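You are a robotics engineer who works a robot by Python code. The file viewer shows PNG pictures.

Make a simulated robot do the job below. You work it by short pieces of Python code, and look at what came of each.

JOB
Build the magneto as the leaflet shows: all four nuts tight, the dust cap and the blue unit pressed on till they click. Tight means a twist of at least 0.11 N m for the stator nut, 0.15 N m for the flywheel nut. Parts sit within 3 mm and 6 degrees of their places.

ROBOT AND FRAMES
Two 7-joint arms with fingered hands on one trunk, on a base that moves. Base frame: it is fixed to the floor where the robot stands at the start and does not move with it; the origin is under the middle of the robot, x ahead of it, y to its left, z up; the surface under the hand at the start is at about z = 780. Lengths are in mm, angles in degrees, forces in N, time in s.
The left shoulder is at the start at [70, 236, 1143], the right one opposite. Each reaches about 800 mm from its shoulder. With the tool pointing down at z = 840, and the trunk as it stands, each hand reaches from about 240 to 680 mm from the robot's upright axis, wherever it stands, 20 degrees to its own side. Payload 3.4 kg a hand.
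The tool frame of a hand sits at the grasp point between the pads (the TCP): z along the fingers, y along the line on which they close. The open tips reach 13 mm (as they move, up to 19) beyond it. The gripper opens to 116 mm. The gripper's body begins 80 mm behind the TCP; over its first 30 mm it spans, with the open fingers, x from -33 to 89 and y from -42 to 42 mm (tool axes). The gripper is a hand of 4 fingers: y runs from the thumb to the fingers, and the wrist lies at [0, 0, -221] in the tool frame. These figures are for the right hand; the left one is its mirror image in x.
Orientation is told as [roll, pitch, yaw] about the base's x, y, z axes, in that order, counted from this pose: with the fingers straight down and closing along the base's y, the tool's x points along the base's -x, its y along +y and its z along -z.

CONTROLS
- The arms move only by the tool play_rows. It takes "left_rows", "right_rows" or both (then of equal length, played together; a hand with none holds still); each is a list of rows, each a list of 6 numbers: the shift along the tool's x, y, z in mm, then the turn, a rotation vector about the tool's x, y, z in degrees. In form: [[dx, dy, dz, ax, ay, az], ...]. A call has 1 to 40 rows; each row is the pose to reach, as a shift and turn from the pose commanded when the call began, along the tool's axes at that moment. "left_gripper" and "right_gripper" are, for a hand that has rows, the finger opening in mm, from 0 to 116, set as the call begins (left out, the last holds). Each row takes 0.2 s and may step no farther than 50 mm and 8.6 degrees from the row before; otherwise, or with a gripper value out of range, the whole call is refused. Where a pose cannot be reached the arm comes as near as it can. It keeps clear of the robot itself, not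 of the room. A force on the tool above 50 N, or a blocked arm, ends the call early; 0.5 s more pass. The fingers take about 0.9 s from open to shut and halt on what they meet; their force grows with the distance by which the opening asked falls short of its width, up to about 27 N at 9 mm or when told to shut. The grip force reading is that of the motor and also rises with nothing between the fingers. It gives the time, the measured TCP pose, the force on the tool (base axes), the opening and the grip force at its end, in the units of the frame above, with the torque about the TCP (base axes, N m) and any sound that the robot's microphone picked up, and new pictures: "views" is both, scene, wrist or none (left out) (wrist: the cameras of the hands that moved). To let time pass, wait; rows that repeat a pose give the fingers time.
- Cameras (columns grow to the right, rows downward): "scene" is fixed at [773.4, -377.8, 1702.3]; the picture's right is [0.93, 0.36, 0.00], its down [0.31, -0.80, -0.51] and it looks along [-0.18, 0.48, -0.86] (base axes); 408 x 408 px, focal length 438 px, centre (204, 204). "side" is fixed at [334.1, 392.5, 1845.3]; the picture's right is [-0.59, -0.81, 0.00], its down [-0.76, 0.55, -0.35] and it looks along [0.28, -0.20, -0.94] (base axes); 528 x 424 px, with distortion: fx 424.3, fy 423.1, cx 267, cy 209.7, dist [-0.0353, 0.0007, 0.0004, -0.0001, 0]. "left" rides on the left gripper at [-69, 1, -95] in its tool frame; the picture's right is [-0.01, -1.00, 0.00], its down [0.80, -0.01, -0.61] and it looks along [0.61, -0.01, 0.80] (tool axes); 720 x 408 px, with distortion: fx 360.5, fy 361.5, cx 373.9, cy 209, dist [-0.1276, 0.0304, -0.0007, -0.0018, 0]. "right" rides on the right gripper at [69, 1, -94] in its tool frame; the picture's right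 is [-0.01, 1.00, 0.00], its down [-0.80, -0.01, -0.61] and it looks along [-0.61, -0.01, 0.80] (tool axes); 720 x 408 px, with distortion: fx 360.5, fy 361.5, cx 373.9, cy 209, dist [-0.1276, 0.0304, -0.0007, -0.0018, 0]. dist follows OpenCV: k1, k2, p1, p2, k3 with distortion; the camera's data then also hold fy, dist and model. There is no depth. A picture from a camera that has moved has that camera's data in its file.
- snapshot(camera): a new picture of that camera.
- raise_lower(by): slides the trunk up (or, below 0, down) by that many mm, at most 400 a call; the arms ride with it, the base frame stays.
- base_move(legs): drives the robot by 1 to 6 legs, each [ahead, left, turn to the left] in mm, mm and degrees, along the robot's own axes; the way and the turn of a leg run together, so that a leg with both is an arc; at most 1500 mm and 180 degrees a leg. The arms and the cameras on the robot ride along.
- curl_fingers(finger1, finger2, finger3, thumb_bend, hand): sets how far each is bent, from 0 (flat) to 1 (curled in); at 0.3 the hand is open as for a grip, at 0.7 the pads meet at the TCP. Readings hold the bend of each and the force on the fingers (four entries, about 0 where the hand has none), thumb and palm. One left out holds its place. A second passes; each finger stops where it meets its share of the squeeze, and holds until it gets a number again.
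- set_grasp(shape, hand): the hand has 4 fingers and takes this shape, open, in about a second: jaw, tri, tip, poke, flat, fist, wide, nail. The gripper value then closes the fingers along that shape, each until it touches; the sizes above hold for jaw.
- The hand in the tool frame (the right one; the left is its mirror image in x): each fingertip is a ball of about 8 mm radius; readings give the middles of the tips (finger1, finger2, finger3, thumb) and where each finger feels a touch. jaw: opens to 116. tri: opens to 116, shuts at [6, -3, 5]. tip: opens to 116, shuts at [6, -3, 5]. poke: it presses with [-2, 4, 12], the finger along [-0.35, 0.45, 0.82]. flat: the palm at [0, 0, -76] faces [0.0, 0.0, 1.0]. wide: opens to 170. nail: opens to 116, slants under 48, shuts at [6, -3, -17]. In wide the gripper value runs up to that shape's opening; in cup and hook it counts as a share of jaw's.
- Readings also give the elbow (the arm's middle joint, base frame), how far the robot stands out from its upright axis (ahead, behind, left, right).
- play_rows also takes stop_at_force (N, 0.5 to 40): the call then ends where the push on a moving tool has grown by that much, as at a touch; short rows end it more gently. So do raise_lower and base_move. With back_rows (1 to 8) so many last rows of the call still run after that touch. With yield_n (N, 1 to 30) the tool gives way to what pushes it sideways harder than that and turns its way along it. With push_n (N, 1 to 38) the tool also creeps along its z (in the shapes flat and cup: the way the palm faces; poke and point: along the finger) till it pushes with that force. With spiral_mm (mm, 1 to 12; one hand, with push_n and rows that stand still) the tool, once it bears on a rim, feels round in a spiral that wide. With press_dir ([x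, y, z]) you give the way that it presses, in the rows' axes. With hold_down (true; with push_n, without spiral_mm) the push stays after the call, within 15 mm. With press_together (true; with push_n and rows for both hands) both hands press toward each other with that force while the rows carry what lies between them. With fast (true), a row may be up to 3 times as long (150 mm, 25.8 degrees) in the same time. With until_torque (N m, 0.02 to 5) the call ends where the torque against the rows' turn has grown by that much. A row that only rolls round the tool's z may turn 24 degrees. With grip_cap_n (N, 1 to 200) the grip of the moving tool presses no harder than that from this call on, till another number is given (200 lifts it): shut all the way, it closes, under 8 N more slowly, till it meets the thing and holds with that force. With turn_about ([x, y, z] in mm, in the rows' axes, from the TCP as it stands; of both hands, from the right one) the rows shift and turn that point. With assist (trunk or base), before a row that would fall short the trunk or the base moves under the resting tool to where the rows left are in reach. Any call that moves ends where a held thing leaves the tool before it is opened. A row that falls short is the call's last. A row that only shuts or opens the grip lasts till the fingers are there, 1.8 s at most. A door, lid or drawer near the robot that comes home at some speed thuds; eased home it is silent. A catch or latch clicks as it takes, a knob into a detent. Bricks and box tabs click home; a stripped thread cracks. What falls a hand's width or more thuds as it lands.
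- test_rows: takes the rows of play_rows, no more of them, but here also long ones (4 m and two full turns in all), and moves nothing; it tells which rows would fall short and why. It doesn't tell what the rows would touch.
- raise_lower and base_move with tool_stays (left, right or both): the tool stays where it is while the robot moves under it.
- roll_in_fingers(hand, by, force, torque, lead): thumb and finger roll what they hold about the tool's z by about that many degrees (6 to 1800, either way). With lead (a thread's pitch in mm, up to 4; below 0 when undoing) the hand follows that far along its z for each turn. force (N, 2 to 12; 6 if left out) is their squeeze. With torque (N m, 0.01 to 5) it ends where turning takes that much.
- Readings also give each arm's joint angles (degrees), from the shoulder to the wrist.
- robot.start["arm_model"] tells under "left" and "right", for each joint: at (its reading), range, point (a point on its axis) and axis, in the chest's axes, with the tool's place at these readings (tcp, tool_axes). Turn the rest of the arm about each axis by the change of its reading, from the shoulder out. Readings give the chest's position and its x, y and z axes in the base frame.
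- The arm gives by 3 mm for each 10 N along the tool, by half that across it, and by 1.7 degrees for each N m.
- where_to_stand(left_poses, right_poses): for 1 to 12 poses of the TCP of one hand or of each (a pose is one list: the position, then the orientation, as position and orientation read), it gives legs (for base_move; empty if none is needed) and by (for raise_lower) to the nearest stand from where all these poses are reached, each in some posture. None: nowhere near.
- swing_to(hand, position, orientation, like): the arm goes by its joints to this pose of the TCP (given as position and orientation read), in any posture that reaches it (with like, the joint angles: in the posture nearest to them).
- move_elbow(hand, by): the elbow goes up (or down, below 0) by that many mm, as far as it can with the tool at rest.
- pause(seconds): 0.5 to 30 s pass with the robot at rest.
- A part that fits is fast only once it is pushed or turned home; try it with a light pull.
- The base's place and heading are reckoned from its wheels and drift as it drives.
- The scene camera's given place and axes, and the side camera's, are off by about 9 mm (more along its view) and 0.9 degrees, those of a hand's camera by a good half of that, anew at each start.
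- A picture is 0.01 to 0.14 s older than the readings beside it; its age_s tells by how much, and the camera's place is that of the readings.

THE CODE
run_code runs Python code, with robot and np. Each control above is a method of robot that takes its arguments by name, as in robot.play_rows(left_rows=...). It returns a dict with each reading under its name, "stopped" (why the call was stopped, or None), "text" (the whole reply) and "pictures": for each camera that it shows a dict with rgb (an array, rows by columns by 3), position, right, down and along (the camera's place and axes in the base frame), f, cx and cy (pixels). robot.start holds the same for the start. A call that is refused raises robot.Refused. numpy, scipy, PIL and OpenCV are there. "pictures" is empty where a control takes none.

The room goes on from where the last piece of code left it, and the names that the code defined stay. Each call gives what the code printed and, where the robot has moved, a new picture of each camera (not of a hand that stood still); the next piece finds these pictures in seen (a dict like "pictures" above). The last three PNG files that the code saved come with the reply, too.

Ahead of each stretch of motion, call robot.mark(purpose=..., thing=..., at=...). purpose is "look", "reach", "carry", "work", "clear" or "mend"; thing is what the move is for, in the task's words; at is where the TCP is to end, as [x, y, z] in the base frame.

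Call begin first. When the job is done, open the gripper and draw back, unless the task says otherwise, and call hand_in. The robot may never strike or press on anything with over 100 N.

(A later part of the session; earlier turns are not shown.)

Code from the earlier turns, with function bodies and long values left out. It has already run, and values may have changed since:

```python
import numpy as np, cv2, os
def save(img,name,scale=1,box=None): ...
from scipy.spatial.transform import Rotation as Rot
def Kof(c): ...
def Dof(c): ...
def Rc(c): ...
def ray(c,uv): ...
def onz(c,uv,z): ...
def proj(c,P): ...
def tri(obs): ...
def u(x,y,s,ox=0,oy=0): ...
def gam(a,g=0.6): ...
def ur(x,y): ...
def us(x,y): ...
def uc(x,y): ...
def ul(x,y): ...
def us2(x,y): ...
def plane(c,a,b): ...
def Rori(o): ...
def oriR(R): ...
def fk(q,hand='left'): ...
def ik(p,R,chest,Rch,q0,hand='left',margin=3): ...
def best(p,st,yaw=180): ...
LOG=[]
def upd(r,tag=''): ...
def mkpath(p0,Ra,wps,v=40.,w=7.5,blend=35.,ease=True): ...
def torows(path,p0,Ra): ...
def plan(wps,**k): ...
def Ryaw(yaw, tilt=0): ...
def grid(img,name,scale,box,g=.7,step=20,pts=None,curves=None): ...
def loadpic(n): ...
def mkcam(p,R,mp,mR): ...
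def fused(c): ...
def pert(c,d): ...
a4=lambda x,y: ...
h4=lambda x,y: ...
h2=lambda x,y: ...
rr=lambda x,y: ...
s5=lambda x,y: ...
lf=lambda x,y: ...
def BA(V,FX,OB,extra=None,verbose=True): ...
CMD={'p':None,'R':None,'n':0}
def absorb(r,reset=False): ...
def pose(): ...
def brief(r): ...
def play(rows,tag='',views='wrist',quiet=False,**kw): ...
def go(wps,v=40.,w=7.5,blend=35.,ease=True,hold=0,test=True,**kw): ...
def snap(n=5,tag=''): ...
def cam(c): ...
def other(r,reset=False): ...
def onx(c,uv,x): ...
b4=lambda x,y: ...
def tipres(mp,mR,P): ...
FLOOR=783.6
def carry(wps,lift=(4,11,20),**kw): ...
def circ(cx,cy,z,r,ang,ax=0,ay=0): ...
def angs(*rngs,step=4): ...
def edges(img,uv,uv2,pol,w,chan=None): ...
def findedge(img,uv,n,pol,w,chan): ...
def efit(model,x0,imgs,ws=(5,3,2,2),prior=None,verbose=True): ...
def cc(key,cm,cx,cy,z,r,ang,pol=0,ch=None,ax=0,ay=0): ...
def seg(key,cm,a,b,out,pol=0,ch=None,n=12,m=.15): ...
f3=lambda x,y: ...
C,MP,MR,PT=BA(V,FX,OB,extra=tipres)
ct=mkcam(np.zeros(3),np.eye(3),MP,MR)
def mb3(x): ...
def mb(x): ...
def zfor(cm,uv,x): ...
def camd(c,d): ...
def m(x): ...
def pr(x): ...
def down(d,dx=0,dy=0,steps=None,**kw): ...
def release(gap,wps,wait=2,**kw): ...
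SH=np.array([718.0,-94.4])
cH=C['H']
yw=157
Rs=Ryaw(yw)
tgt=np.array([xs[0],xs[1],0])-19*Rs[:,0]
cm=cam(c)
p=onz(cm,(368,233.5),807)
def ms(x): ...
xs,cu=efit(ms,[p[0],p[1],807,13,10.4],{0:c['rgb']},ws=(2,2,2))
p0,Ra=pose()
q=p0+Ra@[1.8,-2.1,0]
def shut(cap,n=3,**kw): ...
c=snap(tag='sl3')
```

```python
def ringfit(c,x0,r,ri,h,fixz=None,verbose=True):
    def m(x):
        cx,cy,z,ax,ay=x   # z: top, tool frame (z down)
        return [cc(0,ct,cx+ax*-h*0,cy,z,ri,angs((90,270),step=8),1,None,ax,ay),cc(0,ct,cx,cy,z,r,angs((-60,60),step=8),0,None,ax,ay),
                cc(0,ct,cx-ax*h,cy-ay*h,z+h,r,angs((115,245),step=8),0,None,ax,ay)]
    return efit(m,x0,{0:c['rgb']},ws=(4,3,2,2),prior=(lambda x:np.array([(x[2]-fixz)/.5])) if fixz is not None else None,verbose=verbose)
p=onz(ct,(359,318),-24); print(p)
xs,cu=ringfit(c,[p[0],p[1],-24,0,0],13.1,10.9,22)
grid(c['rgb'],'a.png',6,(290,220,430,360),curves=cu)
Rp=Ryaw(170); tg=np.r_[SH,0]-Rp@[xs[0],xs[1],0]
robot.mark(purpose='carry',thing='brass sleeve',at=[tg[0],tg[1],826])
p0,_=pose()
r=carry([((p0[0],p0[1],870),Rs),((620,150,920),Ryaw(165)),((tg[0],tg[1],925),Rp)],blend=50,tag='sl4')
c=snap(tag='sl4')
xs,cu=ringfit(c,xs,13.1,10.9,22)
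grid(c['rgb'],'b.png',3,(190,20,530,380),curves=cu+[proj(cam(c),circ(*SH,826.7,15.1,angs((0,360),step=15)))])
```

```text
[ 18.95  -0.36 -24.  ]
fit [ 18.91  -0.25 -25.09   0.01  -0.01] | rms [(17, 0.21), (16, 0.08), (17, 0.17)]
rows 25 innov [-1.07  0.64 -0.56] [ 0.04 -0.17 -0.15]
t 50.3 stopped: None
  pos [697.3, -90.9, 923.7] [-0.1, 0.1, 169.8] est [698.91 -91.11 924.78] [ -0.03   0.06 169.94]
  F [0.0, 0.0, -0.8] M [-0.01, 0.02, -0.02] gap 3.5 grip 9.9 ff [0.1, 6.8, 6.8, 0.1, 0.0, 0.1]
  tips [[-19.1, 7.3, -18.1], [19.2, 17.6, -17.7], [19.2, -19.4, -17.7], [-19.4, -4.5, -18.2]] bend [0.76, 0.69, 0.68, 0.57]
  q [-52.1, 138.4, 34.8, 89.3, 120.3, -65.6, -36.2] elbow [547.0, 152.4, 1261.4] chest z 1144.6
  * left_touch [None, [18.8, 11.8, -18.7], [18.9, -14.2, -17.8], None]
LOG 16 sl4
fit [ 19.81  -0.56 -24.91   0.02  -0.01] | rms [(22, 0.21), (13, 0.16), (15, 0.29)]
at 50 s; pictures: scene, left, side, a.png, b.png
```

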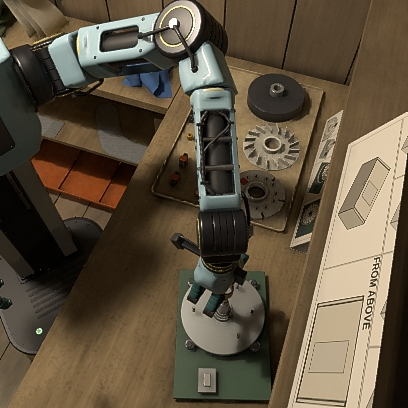

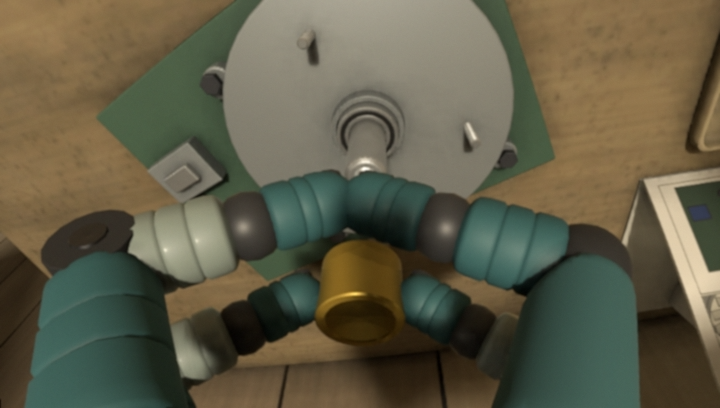

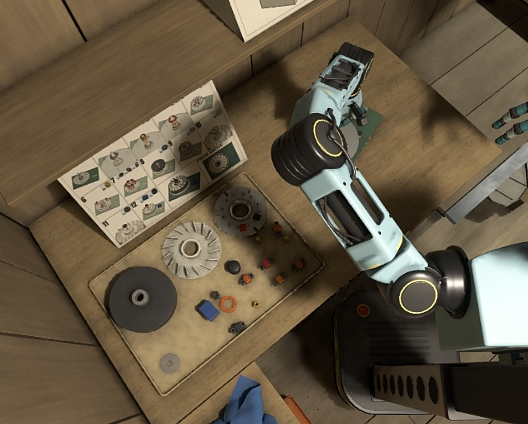

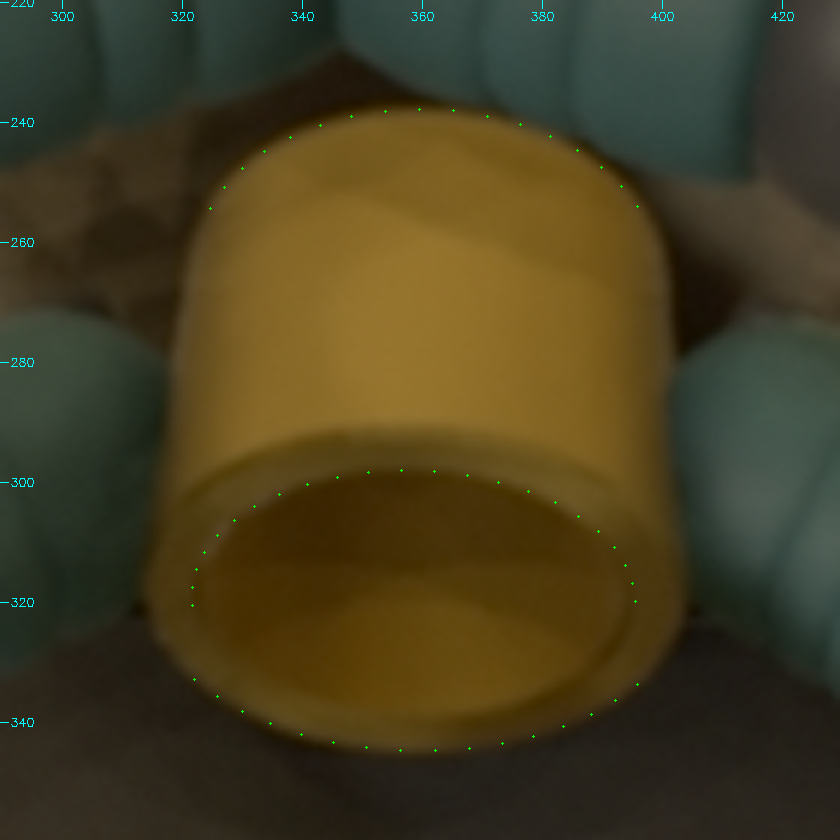

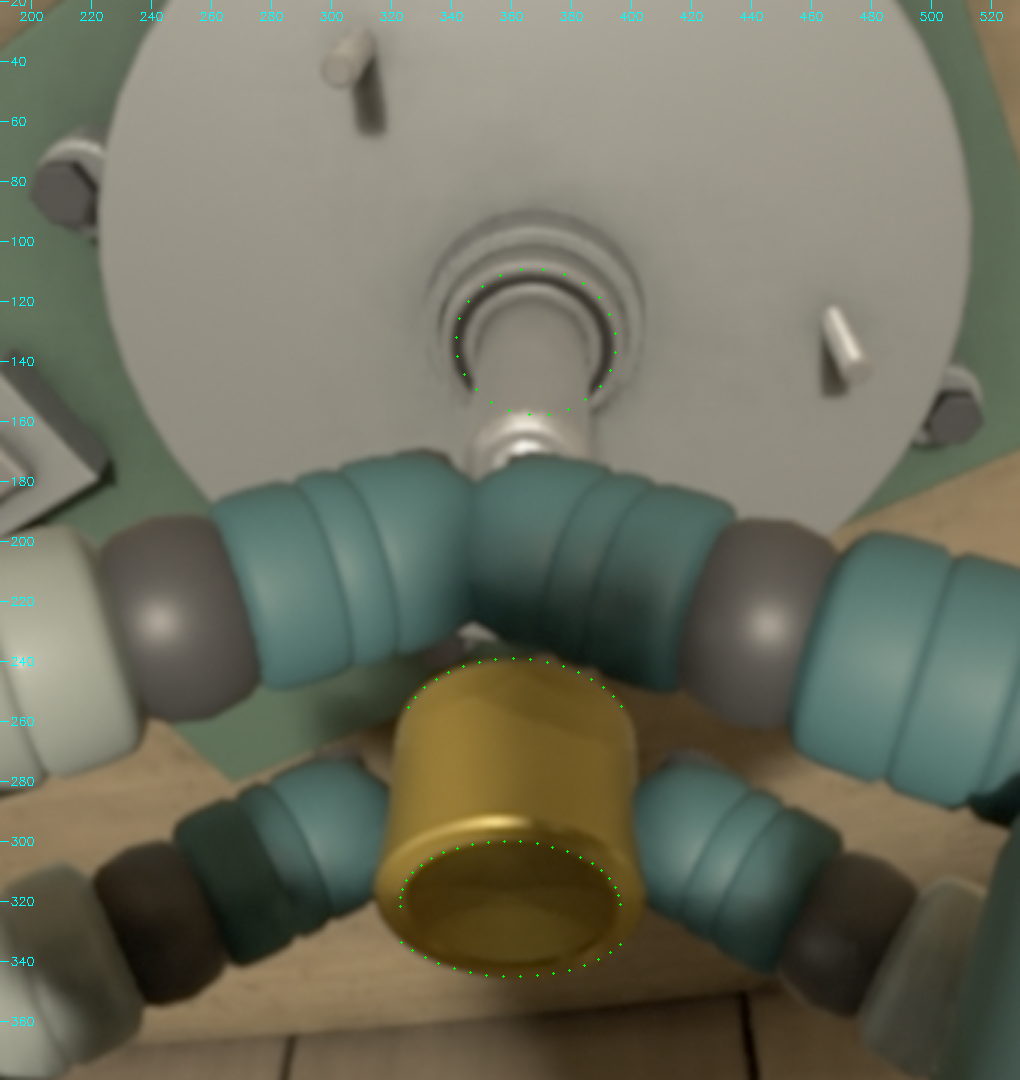

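```python
FC=np.array([718.0,-94.4]); ZP=811.5; RP=86.9
def vis(cm,cx,cy,z,r,ang,vmax=160,extra=None):
    uv=proj(cm,circ(cx,cy,z,r,ang)); ok=(uv[:,1]<vmax)&(uv[:,1]>4)&(uv[:,0]>4)&(uv[:,0]<715)
    if extra is not None: ok&=extra(uv,ang)
    return ang[ok]
def loc(c,circles,vmax=160,apply=True,show=None,sp=1.0,sr=.12,ws=(4,3,2,2)):
    """circles: (cx,cy,z,r,pol,angles). Solves the hand's pose offset against known circles."""
    cm=cam(c); L=[(k,vis(cm,*k[:4],k[5],vmax)) for k in circles]; L=[(k,a) for k,a in L if len(a)>3]
    def m(x):
        a_=camd(c,x); return [cc(0,a_,*k[:4],a,k[4]) for k,a in L]
    x,cu=efit(m,np.zeros(6),{0:c['rgb']},ws=ws,prior=lambda x:np.r_[x[:3]/sp,x[3:]/sr]*.6)
    if apply:
        c['pe']=c['pe']+x[:3]; c['Re']=Rot.from_rotvec(np.radians(x[3:])).as_matrix()@c['Re']; CMD['p']=c['pe'].copy(); CMD['R']=c['Re'].copy(); CMD['n']=30
    return x,cu
PLATE=(FC[0],FC[1],ZP,RP,0,angs((0,358),step=2))
x,cu=loc(c,[PLATE,(FC[0],FC[1],826.7,15.12,1,angs((70,290))),(FC[0],FC[1],826.7,12.81,-1,angs((80,280)))])
grid(c['rgb'],'a.png',3,(190,0,530,200),curves=cu)
print(pose()[0]+pose()[1]@[19.4,-.35,-2.9])
```

```text
fit [-0.46  0.62 -0.04  0.11  0.02 -0.  ] | rms [(65, 0.13), (56, 0.16), (51, 0.11)]
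[717.61 -93.54 927.65]
at 50 s; pictures: a.png
```

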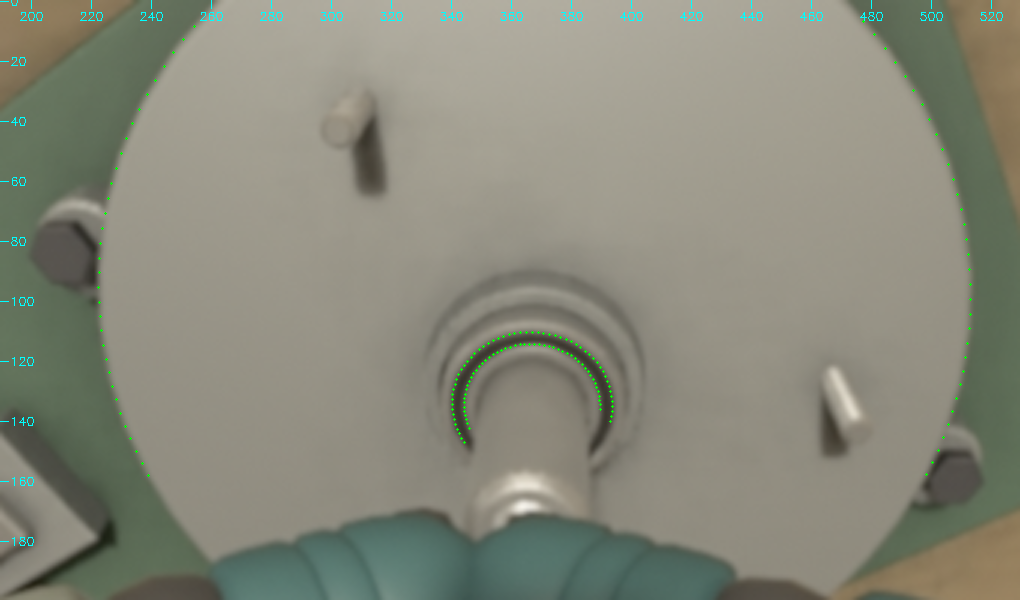

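```python
r=go([(pose()[0]+[.4,-.86,-52],pose()[1])],v=20,views='none',tag='sl5')
r=down(50,steps=[3,3,3,3,4,5,5,5,5,5,3,2,1.5],stop_at_force=4,tag='sl6')
c=snap(tag='sl6')
grid(c['rgb'],'a.png',4,(230,140,490,400))
```

```text
rows 5 innov [-0.95 -0.95 -0.14] [ 0.06 -0.08 -0.14]
t 51.9 stopped: None
  pos [697.9, -92.3, 872.6] [-0.2, 0.1, 169.8] est [698.82 -91.38 872.73] [ -0.13   0.03 169.93]
  F [-0.5, -0.4, 0.2] M [0.01, -0.01, 0.03] gap 3.5 grip 10.0 ff [0.1, 6.8, 6.8, 0.1, 0.0, 0.0]
  tips [[-19.1, 7.3, -18.1], [19.2, 17.6, -17.7], [19.2, -19.4, -17.7], [-19.4, -4.5, -18.2]] bend [0.76, 0.69, 0.68, 0.57]
  q [-58.8, 139.7, 34.1, 88.0, 118.3, -59.5, -35.5] elbow [556.1, 143.3, 1238.8] chest z 1144.6
  * left_touch [None, [17.6, 11.7, -17.6], [18.9, -14.1, -17.7], None]
rows 15 innov [-0.16 -0.05  1.72] [-0.13 -0.21 -0.03]
t 55.2 stopped: None
  pos [698.1, -91.6, 824.9] [-0.1, 0.2, 169.9] est [698.78 -91.39 823.08] [ -0.11   0.08 169.93]
  F [-1.0, 2.9, 1.6] M [-0.02, -0.05, 0.04] gap 4.1 grip 9.9 ff [0.0, 7.0, 9.3, 0.0, 0.0, 0.1]
  tips [[-19.1, 7.3, -18.1], [18.6, 17.8, -19.0], [19.2, -19.4, -17.7], [-19.4, -4.5, -18.2]] bend [0.76, 0.69, 0.67, 0.57]
  q [-65.8, 141.3, 33.8, 85.5, 116.7, -53.8, -35.0] elbow [562.1, 127.5, 1215.2] chest z 1144.6
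  * left_touch [None, [18.8, 12.0, -19.0], [20.3, -13.5, -18.2], None]
LOG 17 sl6
at 55 s; pictures: scene, left, side, a.png
```

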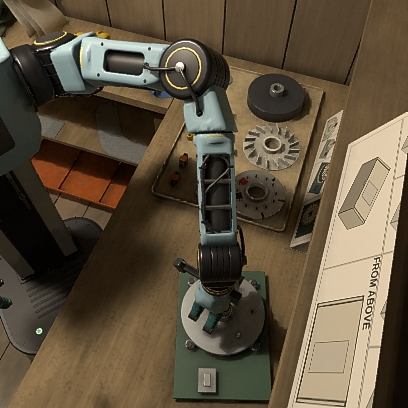

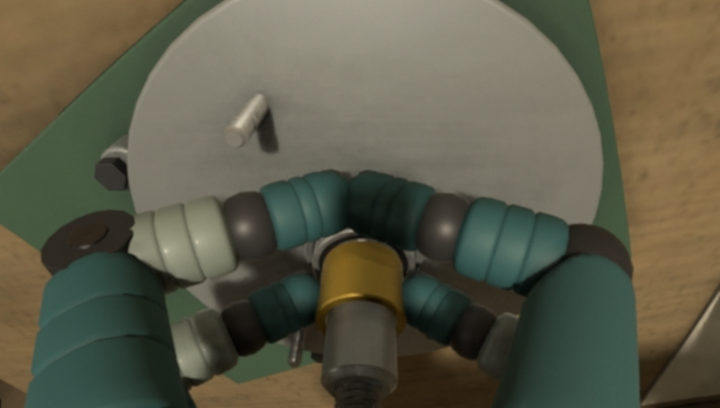

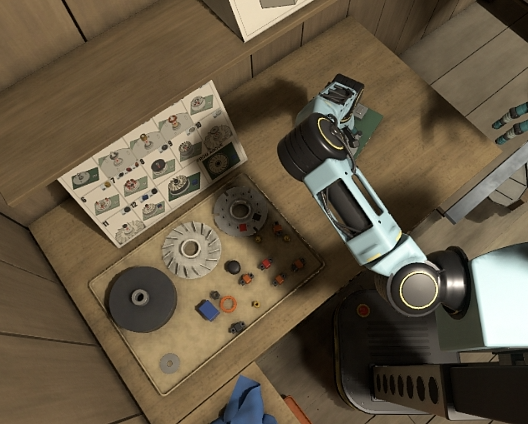

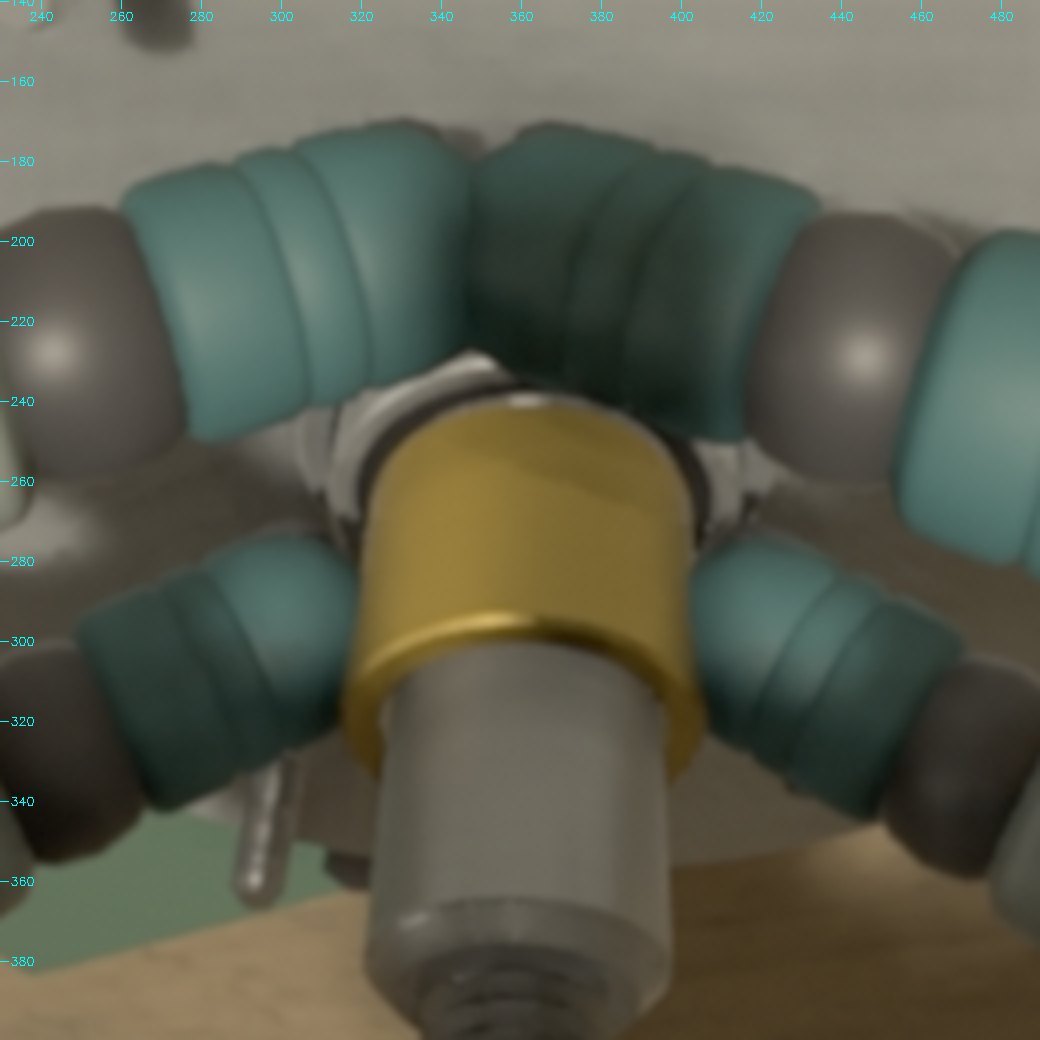

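```python
ps=PT['seal']
def m(x):
    cx,cy,h,r,ri=x
    return [cc(0,cH,cx,cy,FLOOR,r,angs((120,170),step=5),0),cc(0,cH,cx,cy,h,ri,angs((80,210),step=6),0),cc(0,cH,cx,cy,h,r,angs((-110,30),step=6),0),cc(0,cH,cx,cy,FLOOR,ri,angs((-80,10),step=6),0)]
xse,cu=efit(m,[ps[0],ps[1],790,20,14],{0:LOG[5]['rgb']},ws=(3,2,2))
grid(LOG[5]['rgb'],'a.png',8,(170,115,280,235),curves=cu)
robot.mark(purpose='clear',thing='brass sleeve',at=[699,-91,905])
r=release(42,[(pose()[0]+[0,.5,85],pose()[1])],v=30,tag='sl7')
robot.mark(purpose='reach',thing='seal',at=[505,370,803])
other(robot.set_grasp(shape='tip',hand='left'))
c=snap(tag='sl7')
grid(c['rgb'],'b.png',2,(0,0,720,408))
```

```text
fit [510.3  385.25 790.48  19.86  13.95] | rms [(11, 0.05), (22, 0.04), (24, 0.05), (16, 0.11)]
rows 7 innov [-1.06  0.15 -0.82] [-0.09 -0.09 -0.16]
t 57.6 stopped: None
  pos [697.7, -91.2, 907.6] [-0.1, 0.2, 169.8] est [698.57 -90.86 907.91] [ -0.1   0.1 169.9]
  F [0.2, -1.4, 0.0] M [0.01, 0.02, 0.0] gap 42.1 grip 0.0 ff [0.1, 0.0, 0.0, 0.0, 0.0, 0.0]
  tips [[-19.0, 27.4, -15.2], [19.0, 27.0, -15.3], [18.6, -27.2, -15.2], [-18.5, -26.3, -14.9]] bend [0.6, 0.6, 0.59, 0.48]
  q [-53.9, 139.0, 34.2, 89.1, 120.0, -63.5, -36.1] elbow [552.2, 148.0, 1251.0] chest z 1143.9
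t 58.5 stopped: None
  pos [697.8, -90.9, 907.7] [-0.2, 0.1, 169.8] est [698.57 -90.86 907.91] [ -0.1   0.1 169.9]
  F [-0.4, -0.6, -0.2] M [0.02, 0.02, 0.04] gap 113.9 grip 0.0 ff [0.0, 0.1, 0.0, 0.0, 0.0, 0.1]
  tips [[-19.8, 64.9, 4.7], [19.1, 64.7, 6.0], [19.6, -65.4, 5.3], [-18.7, -63.8, 4.7]] bend [0.31, 0.31, 0.31, 0.31]
  q [-53.9, 138.9, 34.2, 89.1, 120.0, -63.6, -36.1] elbow [552.2, 148.0, 1251.0] chest z 1143.9
LOG 18 sl7
at 59 s; pictures: scene, left, side, a.png, b.png
```

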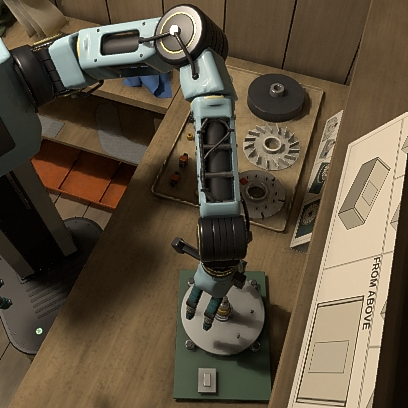

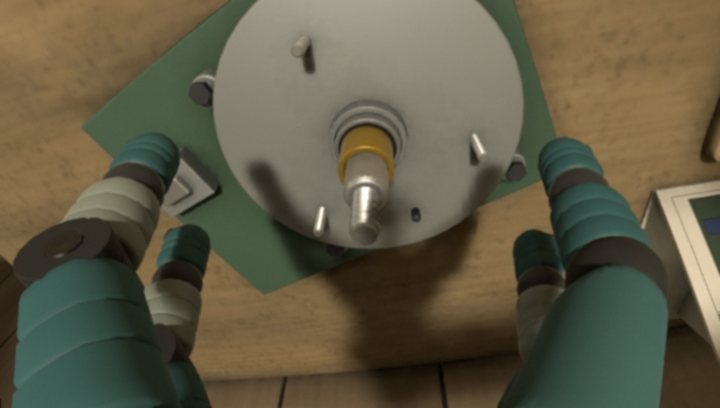

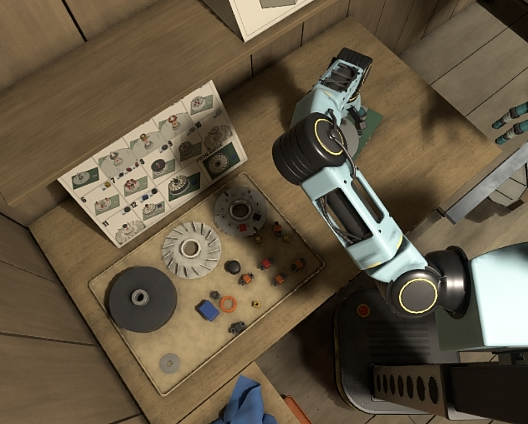

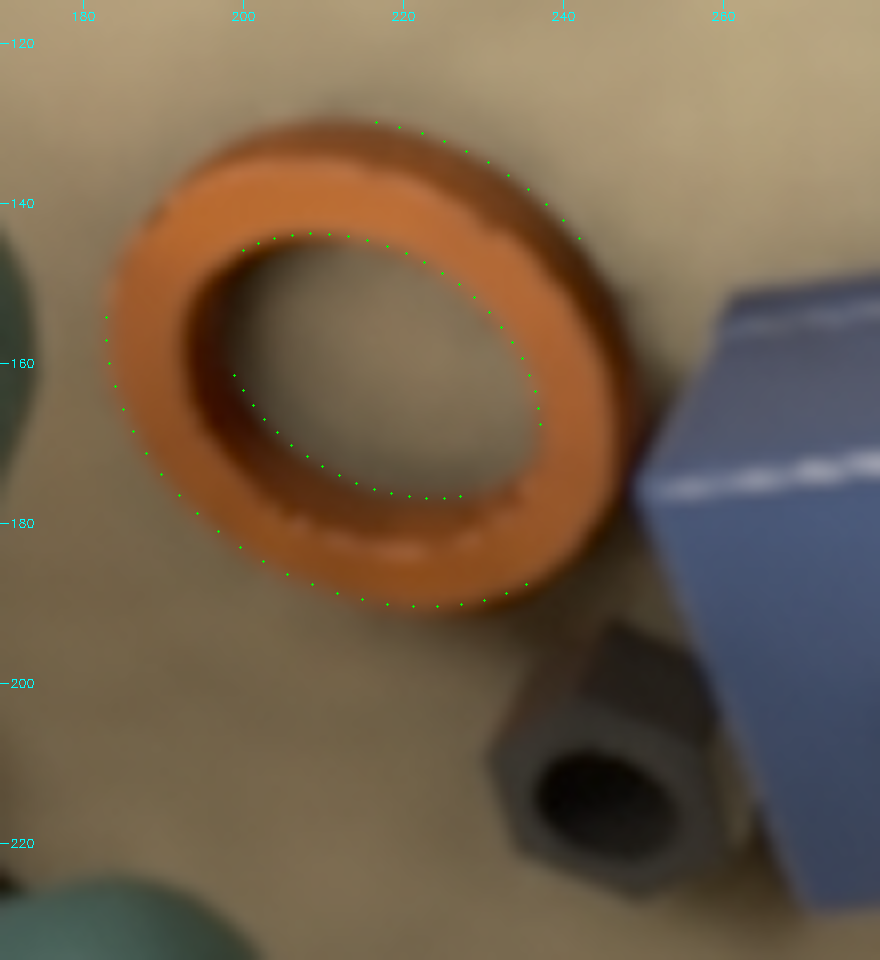

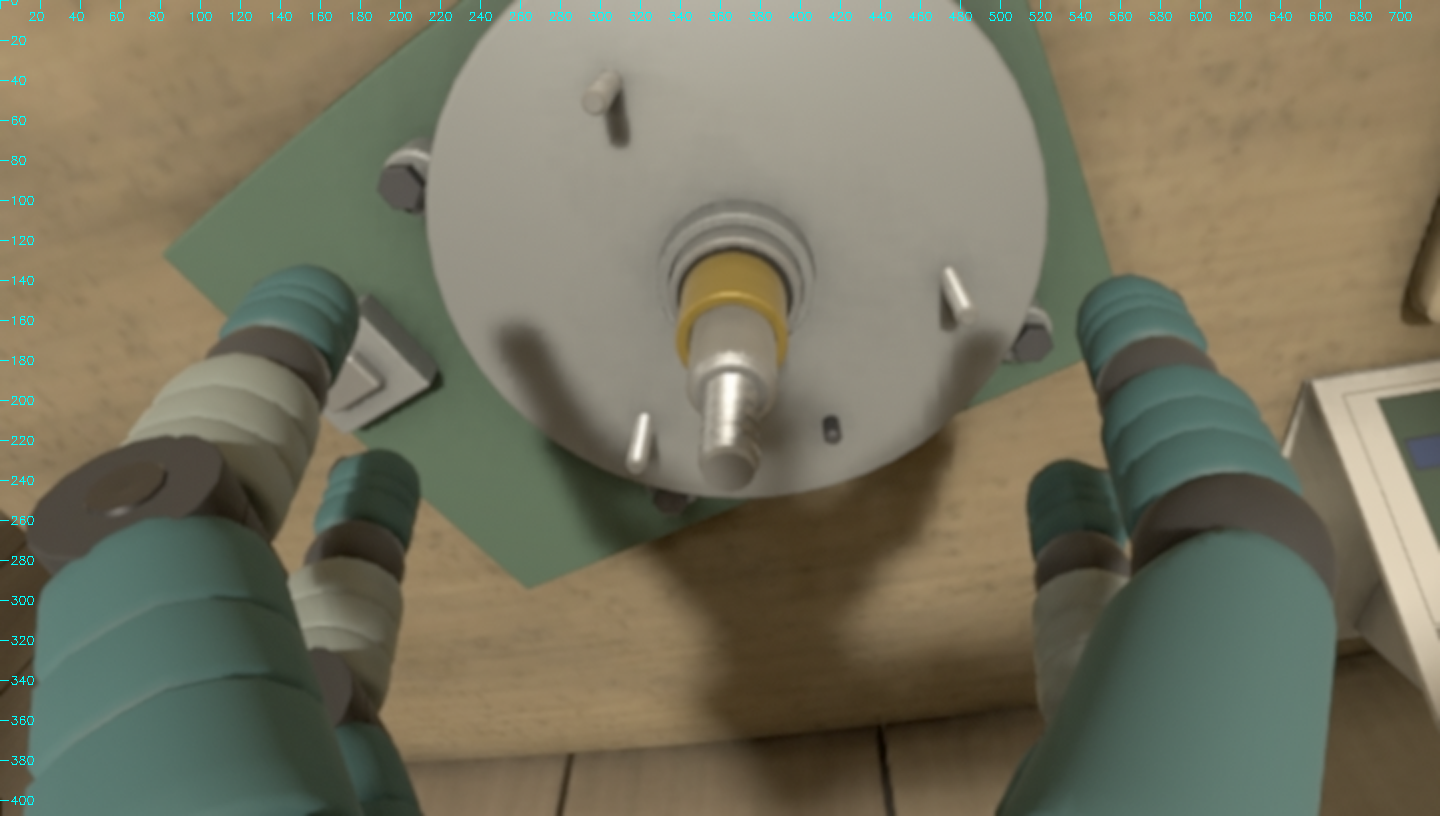

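```python
def box(cx,cy,a,hl,hw,top): return ('b',cx,cy,a,hl,hw,top)
def cyl(cx,cy,r,top): return ('c',cx,cy,r,top)
def sdist(o,P):
    if o[0]=='c': d=np.hypot(P[:,0]-o[1],P[:,1]-o[2])-o[3]
    else:
        a=np.radians(o[3]); x=(P[:,0]-o[1])*np.cos(a)+(P[:,1]-o[2])*np.sin(a); y=-(P[:,0]-o[1])*np.sin(a)+(P[:,1]-o[2])*np.cos(a)
        qx,qy=np.abs(x)-o[4],np.abs(y)-o[5]; d=np.hypot(np.maximum(qx,0),np.maximum(qy,0))+np.minimum(np.maximum(qx,qy),0)
    h=P[:,2]-o[-1]; return np.hypot(np.maximum(d,0),np.maximum(h,0))+np.minimum(np.maximum(d,h),0)
def coilob(cx,cy,a,z0=FLOOR): return [box(cx,cy,a,20.5,6.2,z0+17.3),box(cx,cy,a,8,9.5,z0+21)]
def mid(a,b):
    d=PT[b]-PT[a]; m_=(PT[a]+PT[b])/2; return m_[0],m_[1],np.degrees(np.arctan2(d[1],d[0]))
COIL={'black':mid('bk-','bk+'),'c1':mid('c1-','c1+'),'c2':mid('c2-','c2+'),'red':mid('red-','red+'),'c3':(532.5,311.5,92)}
ha=onz(C['A0'],a4(907,418),800.8); hb=onz(C['A0'],a4(953,509),800.8); d=hb-ha; COIL['c4']=((ha+hb)[0]/2,(ha+hb)[1]/2,np.degrees(np.arctan2(d[1],d[0]))); print(COIL,np.linalg.norm(d))
pc,e=tri([(C['sc'],uc(681,445)),(C['sd'],s5(820,536)),(C['r0'],rr(817,492))]); print('cap',pc,e)
OBS={k:coilob(*v) for k,v in COIL.items()}
for k in ('nut1','nut2','nut3'): OBS[k]=[cyl(PT[k][0],PT[k][1],8,798.2)]
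OBS['bnut']=[cyl(545.3,399.4,10.5,796.5)]; OBS['blue']=[box(524.8,430.2,8.5,20.5,15.5,812)]; OBS['cap']=[cyl(pc[0],pc[1],16.5,pc[2]+1)]
OBS['seal']=[cyl(510.3,385.3,20,790.6)]; OBS['wash']=[cyl(478.2,576.1,24.5,786.6)]
OBS['fly']=[cyl(639.3,546.4,82,822),cyl(639.3,546.4,18,837)]; OBS['fan']=[cyl(681.7,381.6,76,804)]; OBS['stator']=[cyl(689.8,221.4,71,796),cyl(689.8,221.4,28,806.5),cyl(689.8,221.4,55,804)]
print('rim',[onz(cH,h2(*p),793.5) for p in [(200,85),(700,45),(900,42),(1280,55),(1260,230)]],[onz(C['A0'],a4(*p),793.5) for p in [(1375,735),(900,1078),(900,265)]])
def finger(g,shape):
    """centre line (y,z,r) of one finger in the tool frame"""
    y=g/2+8
    if shape=='nail':
        z=np.interp(g,[0,30,40,49,70,116],[-17.5,-17.2,-15.5,-12.2,5,5]); s=np.interp(g,[0,30,49,70],[48,42,38,0])
        j3=np.array([y+19*np.sin(np.radians(s)),z-19*np.cos(np.radians(s))])
    else:
        z=5+6*(1-((g-58)/58)**2); j3=np.array([y,z-19])
    B=np.array([32.,-88]); l1,l2=54.,38.; d=j3-B; L=np.linalg.norm(d); a=(l1*l1-l2*l2+L*L)/(2*L); h=np.sqrt(max(l1*l1-a*a,0)); n=np.array([d[1],-d[0]])/L
    j2=B+d/L*a+n*h; T_=np.array([y,z]); out=[]
    for A_,B_,ra,rb,k in [(T_,j3,8,9,4),(j3,j2,9,11,6),(j2,B,13,13,6)]:
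        for t in np.linspace(0,1,k): out.append([*(A_*(1-t)+B_*t),ra*(1-t)+rb*t])
    return np.array(out)
def handpts(gf,gr,shape):
    o=[]
    for x,gs in ((-19,gf),(19,gr)):
        for g in gs:
            f=finger(g,shape)
            for s in (1,-1): o.append(np.c_[np.full(len(f),x),s*f[:,0],f[:,1],f[:,2]])
    o.append([[-72,0,-92,22]])
    return np.concatenate(o)
def clear(p,R,hp,obs,skip=()):
    P=p+hp[:,:3]@R.T; best=(1e9,None)
    for k,l in obs.items():
        if k in skip: continue
        for o in l:
            d=(sdist(o,P)-hp[:,3]).min()
            if d<best[0]: best=(round(float(d),1),k)
    return best
print(finger(49,'nail')[[0,3,9]],finger(116,'jaw')[[0,3,9]])
```

```text
{'black': (np.float64(449.7138113937472), np.float64(398.06077400277206), np.float64(86.74032693526425)), 'c1': (np.float64(485.98545009094187), np.float64(187.05248613358262), np.float64(91.83594559171243)), 'c2': (np.float64(483.2494528388806), np.float64(248.56349597505303), np.float64(93.07461729825395)), 'red': (np.float64(534.9236130403733), np.float64(250.90670942013668), np.float64(93.07326455709767)), 'c3': (532.5, 311.5, 92), 'c4': (np.float64(592.3294745802766), np.float64(172.26532676917884), np.float64(158.9658218283649))} 27.13796974572111
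cap [575.75 321.74 799.45] [0.74 0.54 0.26]
rim [array([436.07, 342.08, 793.5 ]), array([429.38, 470.35, 793.5 ]), array([427.3 , 517.34, 793.5 ]), array([423.39, 613.14, 793.5 ]), array([469.25, 627.5 , 793.5 ])] [array([450.95, 132.92, 793.5 ]), array([435.7 , 377.77, 793.5 ]), array([633.34, 141.82, 793.5 ])]
[[ 32.5  -12.2    8.  ]
 [ 44.2  -27.17   9.  ]
 [ 72.61 -52.41  11.  ]] [[ 66.     5.     8.  ]
 [ 66.   -14.     9.  ]
 [ 71.84 -51.55  11.  ]]
at 59 s; pictures: none, as the robot has not moved
```

```python
OBS['rim']=[box(436,378,93.3,252,3,795),box(590,634.5,3.3,170,3,795),box(617,141,3.3,170,3,795)]
def gpose(pt,yaw,tilt,px,tz):
    R=Ryaw(yaw,tilt); return np.asarray(pt,float)-R@[px,0,tz],R
res=[]
for px in (-19,19):
  for tl in (0,10,15,20,25):
    tilt=tl if px<0 else -tl
    for yaw in range(0,360,3):
        p,R=gpose([510.3,385.3,FLOOR+8],yaw,tilt,px,10.9)
        hp=handpts([48] if px<0 else [48,30,10],[48] if px>0 else [48,30,10],'jaw')
        res.append((clear(p,R,hp,OBS,skip=('seal',)),px,tilt,yaw))
for tl in (0,10,15,20,25):
    print(sorted([r for r in res if abs(r[2])==tl],key=lambda r:-r[0][0])[:4])
```

```text
[((1.7, 'c3'), -19, 0, 57), ((1.7, 'c3'), 19, 0, 237), ((1.1, 'c3'), -19, 0, 78), ((1.1, 'c3'), 19, 0, 258)]
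[((2.0, 'c3'), -19, 10, 57), ((2.0, 'c3'), 19, -10, 237), ((1.2, 'bnut'), -19, 10, 78), ((1.2, 'bnut'), 19, -10, 258)]
[((2.0, 'c3'), -19, 15, 57), ((2.0, 'c3'), 19, -15, 237), ((1.6, 'c3'), -19, 15, 75), ((1.6, 'c3'), 19, -15, 255)]
[((2.7, 'c3'), -19, 20, 57), ((2.7, 'c3'), 19, -20, 237), ((2.3, 'c3'), -19, 20, 72), ((2.3, 'c3'), 19, -20, 252)]
[((4.3, 'c3'), -19, 25, 57), ((4.3, 'c3'), 19, -25, 237), ((3.7, 'black'), -19, 25, 54), ((3.7, 'black'), 19, -25, 234)]
at 59 s; pictures: none, as the robot has not moved
```

```python
pg,Rg=gpose([510.3,385.3,FLOOR+8],237,-25,19,10.9); print(pg)
robot.mark(purpose='reach',thing='seal',at=list(np.round(pg,1)))
p0,Ra=pose()
r=go([(p0+[0,5,22],Ra),((600,170,915),Ryaw(205,-10)),(pg+[0,0,65],Rg),(pg+[0,0,22],Rg)],blend=45,left_gripper=48,tag='se1')
c=snap(tag='se1'); cm=cam(c)
def m(x):
    cx,cy,dz=x
    return [cc(0,cm,cx,cy,790.5+dz,13.95,angs((237-80,237+80),step=6),0),cc(0,cm,cx,cy,790.5+dz,19.86,angs((237+100,237+260),step=6),0)]
x,cu=efit(m,[510.3,385.3,0],{0:c['rgb']},prior=lambda x:x[2:]/1.)
grid(c['rgb'],'a.png',2,(0,0,720,408),curves=cu,pts=proj(cm,c['pe']+c['tips']@c['Re'].T))
```

```text
[503.43 374.72 809.51]
rows 17 innov [-0.44 -0.92 -0.52] [-0.07  0.03 -0.01]
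t 63.2 stopped: None
  pos [502.3, 374.2, 830.8] [0.0, -25.1, -123.0] est [503.25 374.35 831.3 ] [   0.01  -25.03 -123.01]
  F [-0.6, -0.4, 1.2] M [-0.01, -0.02, -0.01] gap 48.1 grip 0.0 ff [0.0, 0.0, 0.0, 0.0, 0.0, 0.0]
  tips [[-18.9, 32.5, 4.8], [19.1, 32.6, 4.7], [19.8, -31.9, 3.4], [-19.2, -32.0, 3.8]] bend [0.53, 0.53, 0.54, 0.53]
  q [44.6, 129.1, -102.2, 96.9, 141.7, -62.5, -58.5] elbow [347.7, 377.8, 1246.9] chest z 1143.5
LOG 19 se1
fit [511.08 385.57   0.46] | rms [(27, 0.18), (27, 0.21)]
at 63 s; pictures: scene, left, side, a.png
```

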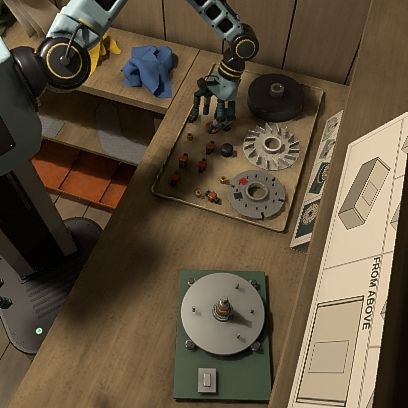

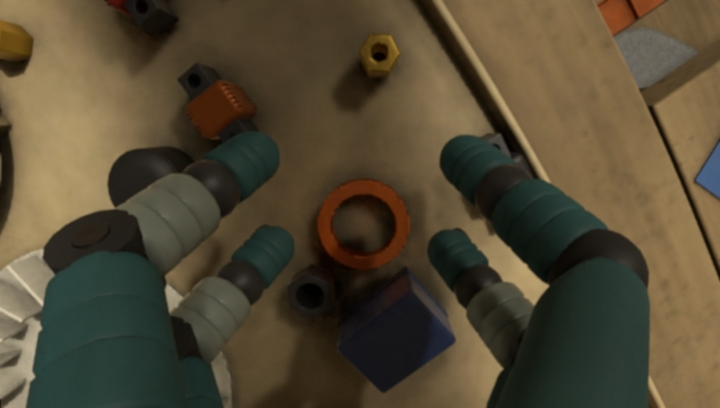

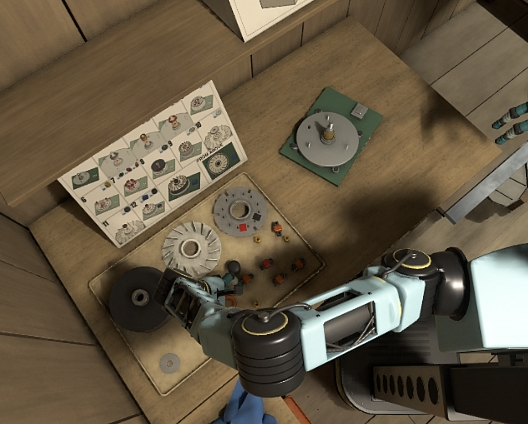

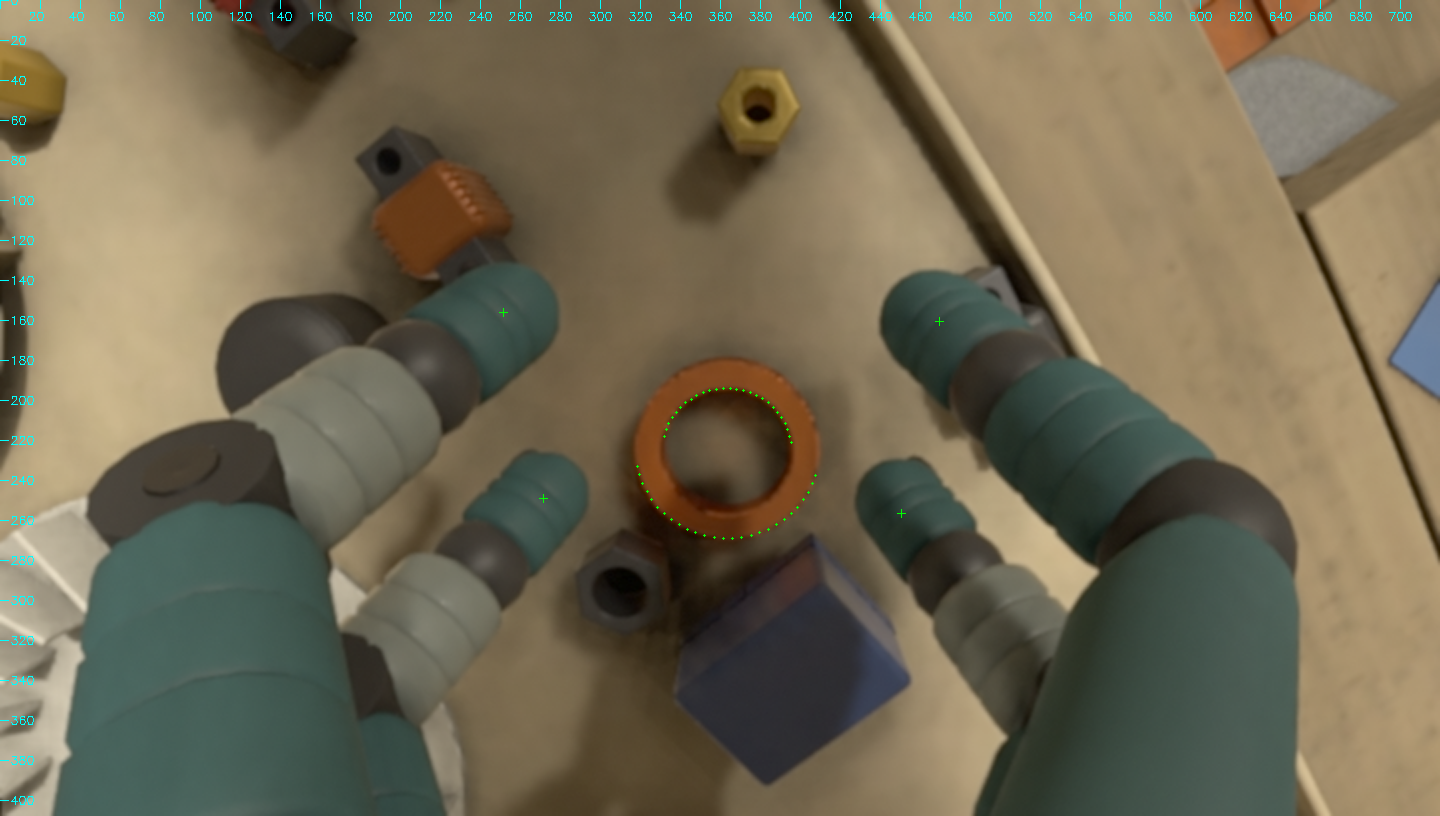

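```python
_f=finger
def finger(g,shape):
    if shape=='nail': return _f(g,shape)
    y=g/2+8; z=4.7; j3=np.array([y+1,z-19]); B=np.array([32.,-88]); l1,l2=54.,38.; d=j3-B; L=np.linalg.norm(d); a=(l1*l1-l2*l2+L*L)/(2*L); h=np.sqrt(max(l1*l1-a*a,0)); n=np.array([d[1],-d[0]])/L
    j2=B+d/L*a+n*h; T_=np.array([y,z]); out=[]
    for A_,B_,ra,rb,k in [(T_,j3,8,9,4),(j3,j2,9,11,6),(j2,B,13,13,6)]:
        for t in np.linspace(0,1,k): out.append([*(A_*(1-t)+B_*t),ra*(1-t)+rb*t])
    return np.array(out)
for n,p,xx in [('j3L',(422,375),-19),('j3R',(1003,385),-19),('j3L',(483,567),19),('j3R',(955,575),19),('j2disc',(183,470),-32)]: print(n,onx(ct,h2(*p),xx))
print(finger(48,'tip')[[0,3,9]])
pg,_=gpose([511.0,385.5,FLOOR+8],237,-25,19,4.5); p0,Ra=pose(); d=pg-p0; print(d)
r=down(-d[2]+1.5,dx=d[0],dy=d[1],steps=[4,5,5,5,4,2,1.2],stop_at_force=2,tag='se2',views='none')
```

```text
j3L [-19.    38.65 -11.99]
j3R [-19.   -37.31 -12.11]
j3L [ 19.    38.85 -11.85]
j3R [ 19.   -38.41 -11.68]
j2disc [-32.    44.39 -45.61]
[[ 32.     4.7    8.  ]
 [ 33.   -14.3    9.  ]
 [ 59.51 -41.53  11.  ]]
[ -0.6   -1.7  -27.59]
rows 10 innov [-0.16 -0.55  3.99] [-0.06  0.04  0.  ]
t 65.3 stopped: stopped in row 8 (left hand): the force on the tool changed by as much as was asked; the commanded pose now lies on the row's line, as far along as the tool got
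  pos [502.5, 372.1, 806.2] [0.0, -25.1, -123.0] est [502.5 372.1 806.2] [   0.   -25.1 -123. ]
  F [0.2, 0.2, 0.6] M [0.02, 0.02, 0.0] gap 48.4 grip 0.2 ff [0.0, 0.2, 0.1, 0.0, 0.1, 0.1]
  tips [[-18.9, 32.5, 4.8], [19.1, 32.6, 4.7], [19.8, -31.9, 3.4], [-19.2, -32.0, 3.8]] bend [0.53, 0.53, 0.54, 0.53]
  q [44.5, 125.3, -105.0, 95.4, 142.9, -59.0, -59.8] elbow [359.1, 379.1, 1234.4] chest z 1143.5
  * stopped in row 8 (left hand) the force on the tool changed by as much as was asked; the commanded pose now lies on the row's line, as far along as the tool got
at 65 s; pictures: scene, left, side
```

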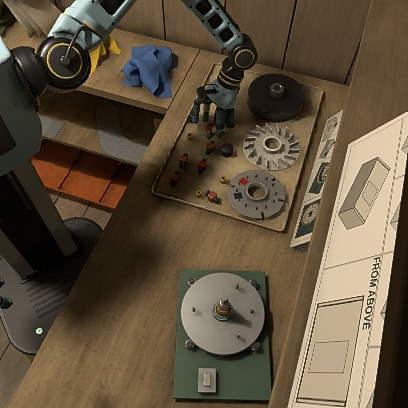

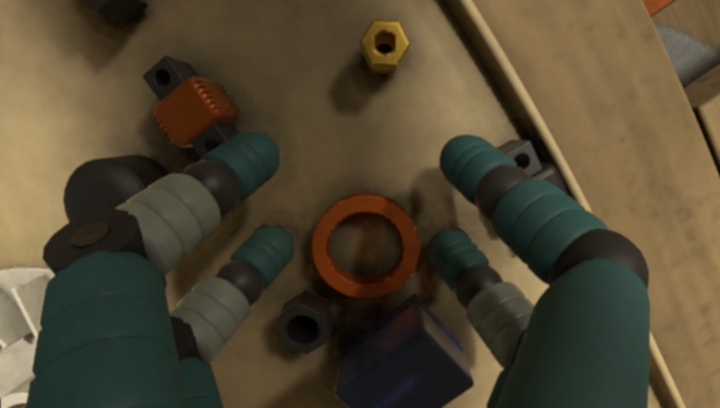

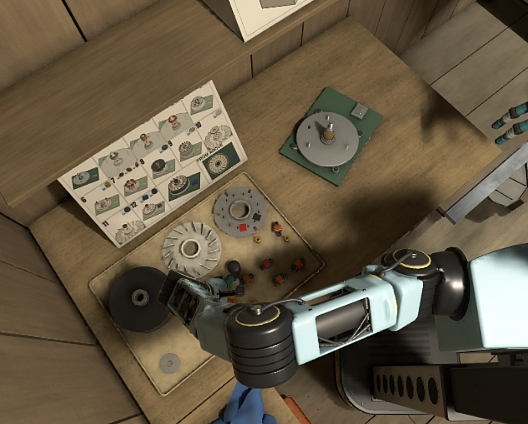

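```python
def dn(): return [float(v) for v in pose()[1].T@[0,0,-1]]
r=play([[0,-1.5,0,0,0,0]]*4,push_n=2.5,press_dir=dn(),tag='se3',views='none')
if r['left_mean force'][2]>1.2:
    r=shut(8,n=1,tag='se4')
c=snap(tag='se4')
grid(c['rgb'],'a.png',4,(230,120,490,380))
```

```text
rows 4 innov [ 0.76 -1.02 -1.2 ] [ 0.12 -0.18  0.04]
t 66.5 stopped: None
  pos [502.0, 371.9, 805.0] [0.1, -24.9, -123.0] est [502.  371.9 805. ] [   0.1  -24.9 -123. ]
  F [1.0, 0.1, 1.5] M [-0.02, -0.04, 0.02] gap 48.2 grip 0.1 ff [0.0, 1.7, 0.2, 0.0, 0.0, 0.1]
  tips [[-18.9, 32.5, 4.8], [19.2, 32.8, 5.0], [19.8, -31.9, 3.4], [-19.2, -32.0, 3.8]] bend [0.53, 0.53, 0.54, 0.53]
  q [44.6, 125.5, -105.3, 95.4, 143.0, -58.9, -60.1] elbow [361.6, 380.5, 1237.0] chest z 1143.5
  * left_mean force [0.21, -0.2, 1.64]
  * left_touch [None, [22.6, 36.2, 12.5], None, None]
  * right_mean force [0.1, -0.17, -0.14]
rows 1 innov [-0.05  0.03  0.58] [ 0.03 -0.04 -0.07]
t 71.7 stopped: None
  pos [502.0, 372.3, 804.9] [0.1, -24.9, -123.1] est [501.96 371.92 805.39] [   0.11  -24.87 -123.05]
  F [1.1, -0.6, 4.4] M [0.01, -0.06, -0.01] gap 10.5 grip 8.0 ff [0.0, 8.8, 6.4, 0.0, 0.0, 0.0]
  tips [[-19.5, 6.7, 4.0], [19.4, 25.9, 4.1], [19.3, -24.0, 3.8], [-18.7, -4.7, 3.7]] bend [0.71, 0.58, 0.6, 0.7]
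  q [44.7, 125.4, -105.4, 95.2, 143.0, -58.9, -60.2] elbow [359.7, 380.2, 1233.1] chest z 1141.9
  * left_mean force [0.52, -1.01, 4.29]
  * left_touch [None, [20.4, 22.0, 7.4], [19.4, -17.7, 6.6], None]
  * right_mean force [-0.03, -0.04, -0.01]
LOG 20 se4
at 73 s; pictures: scene, left, side, a.png
```

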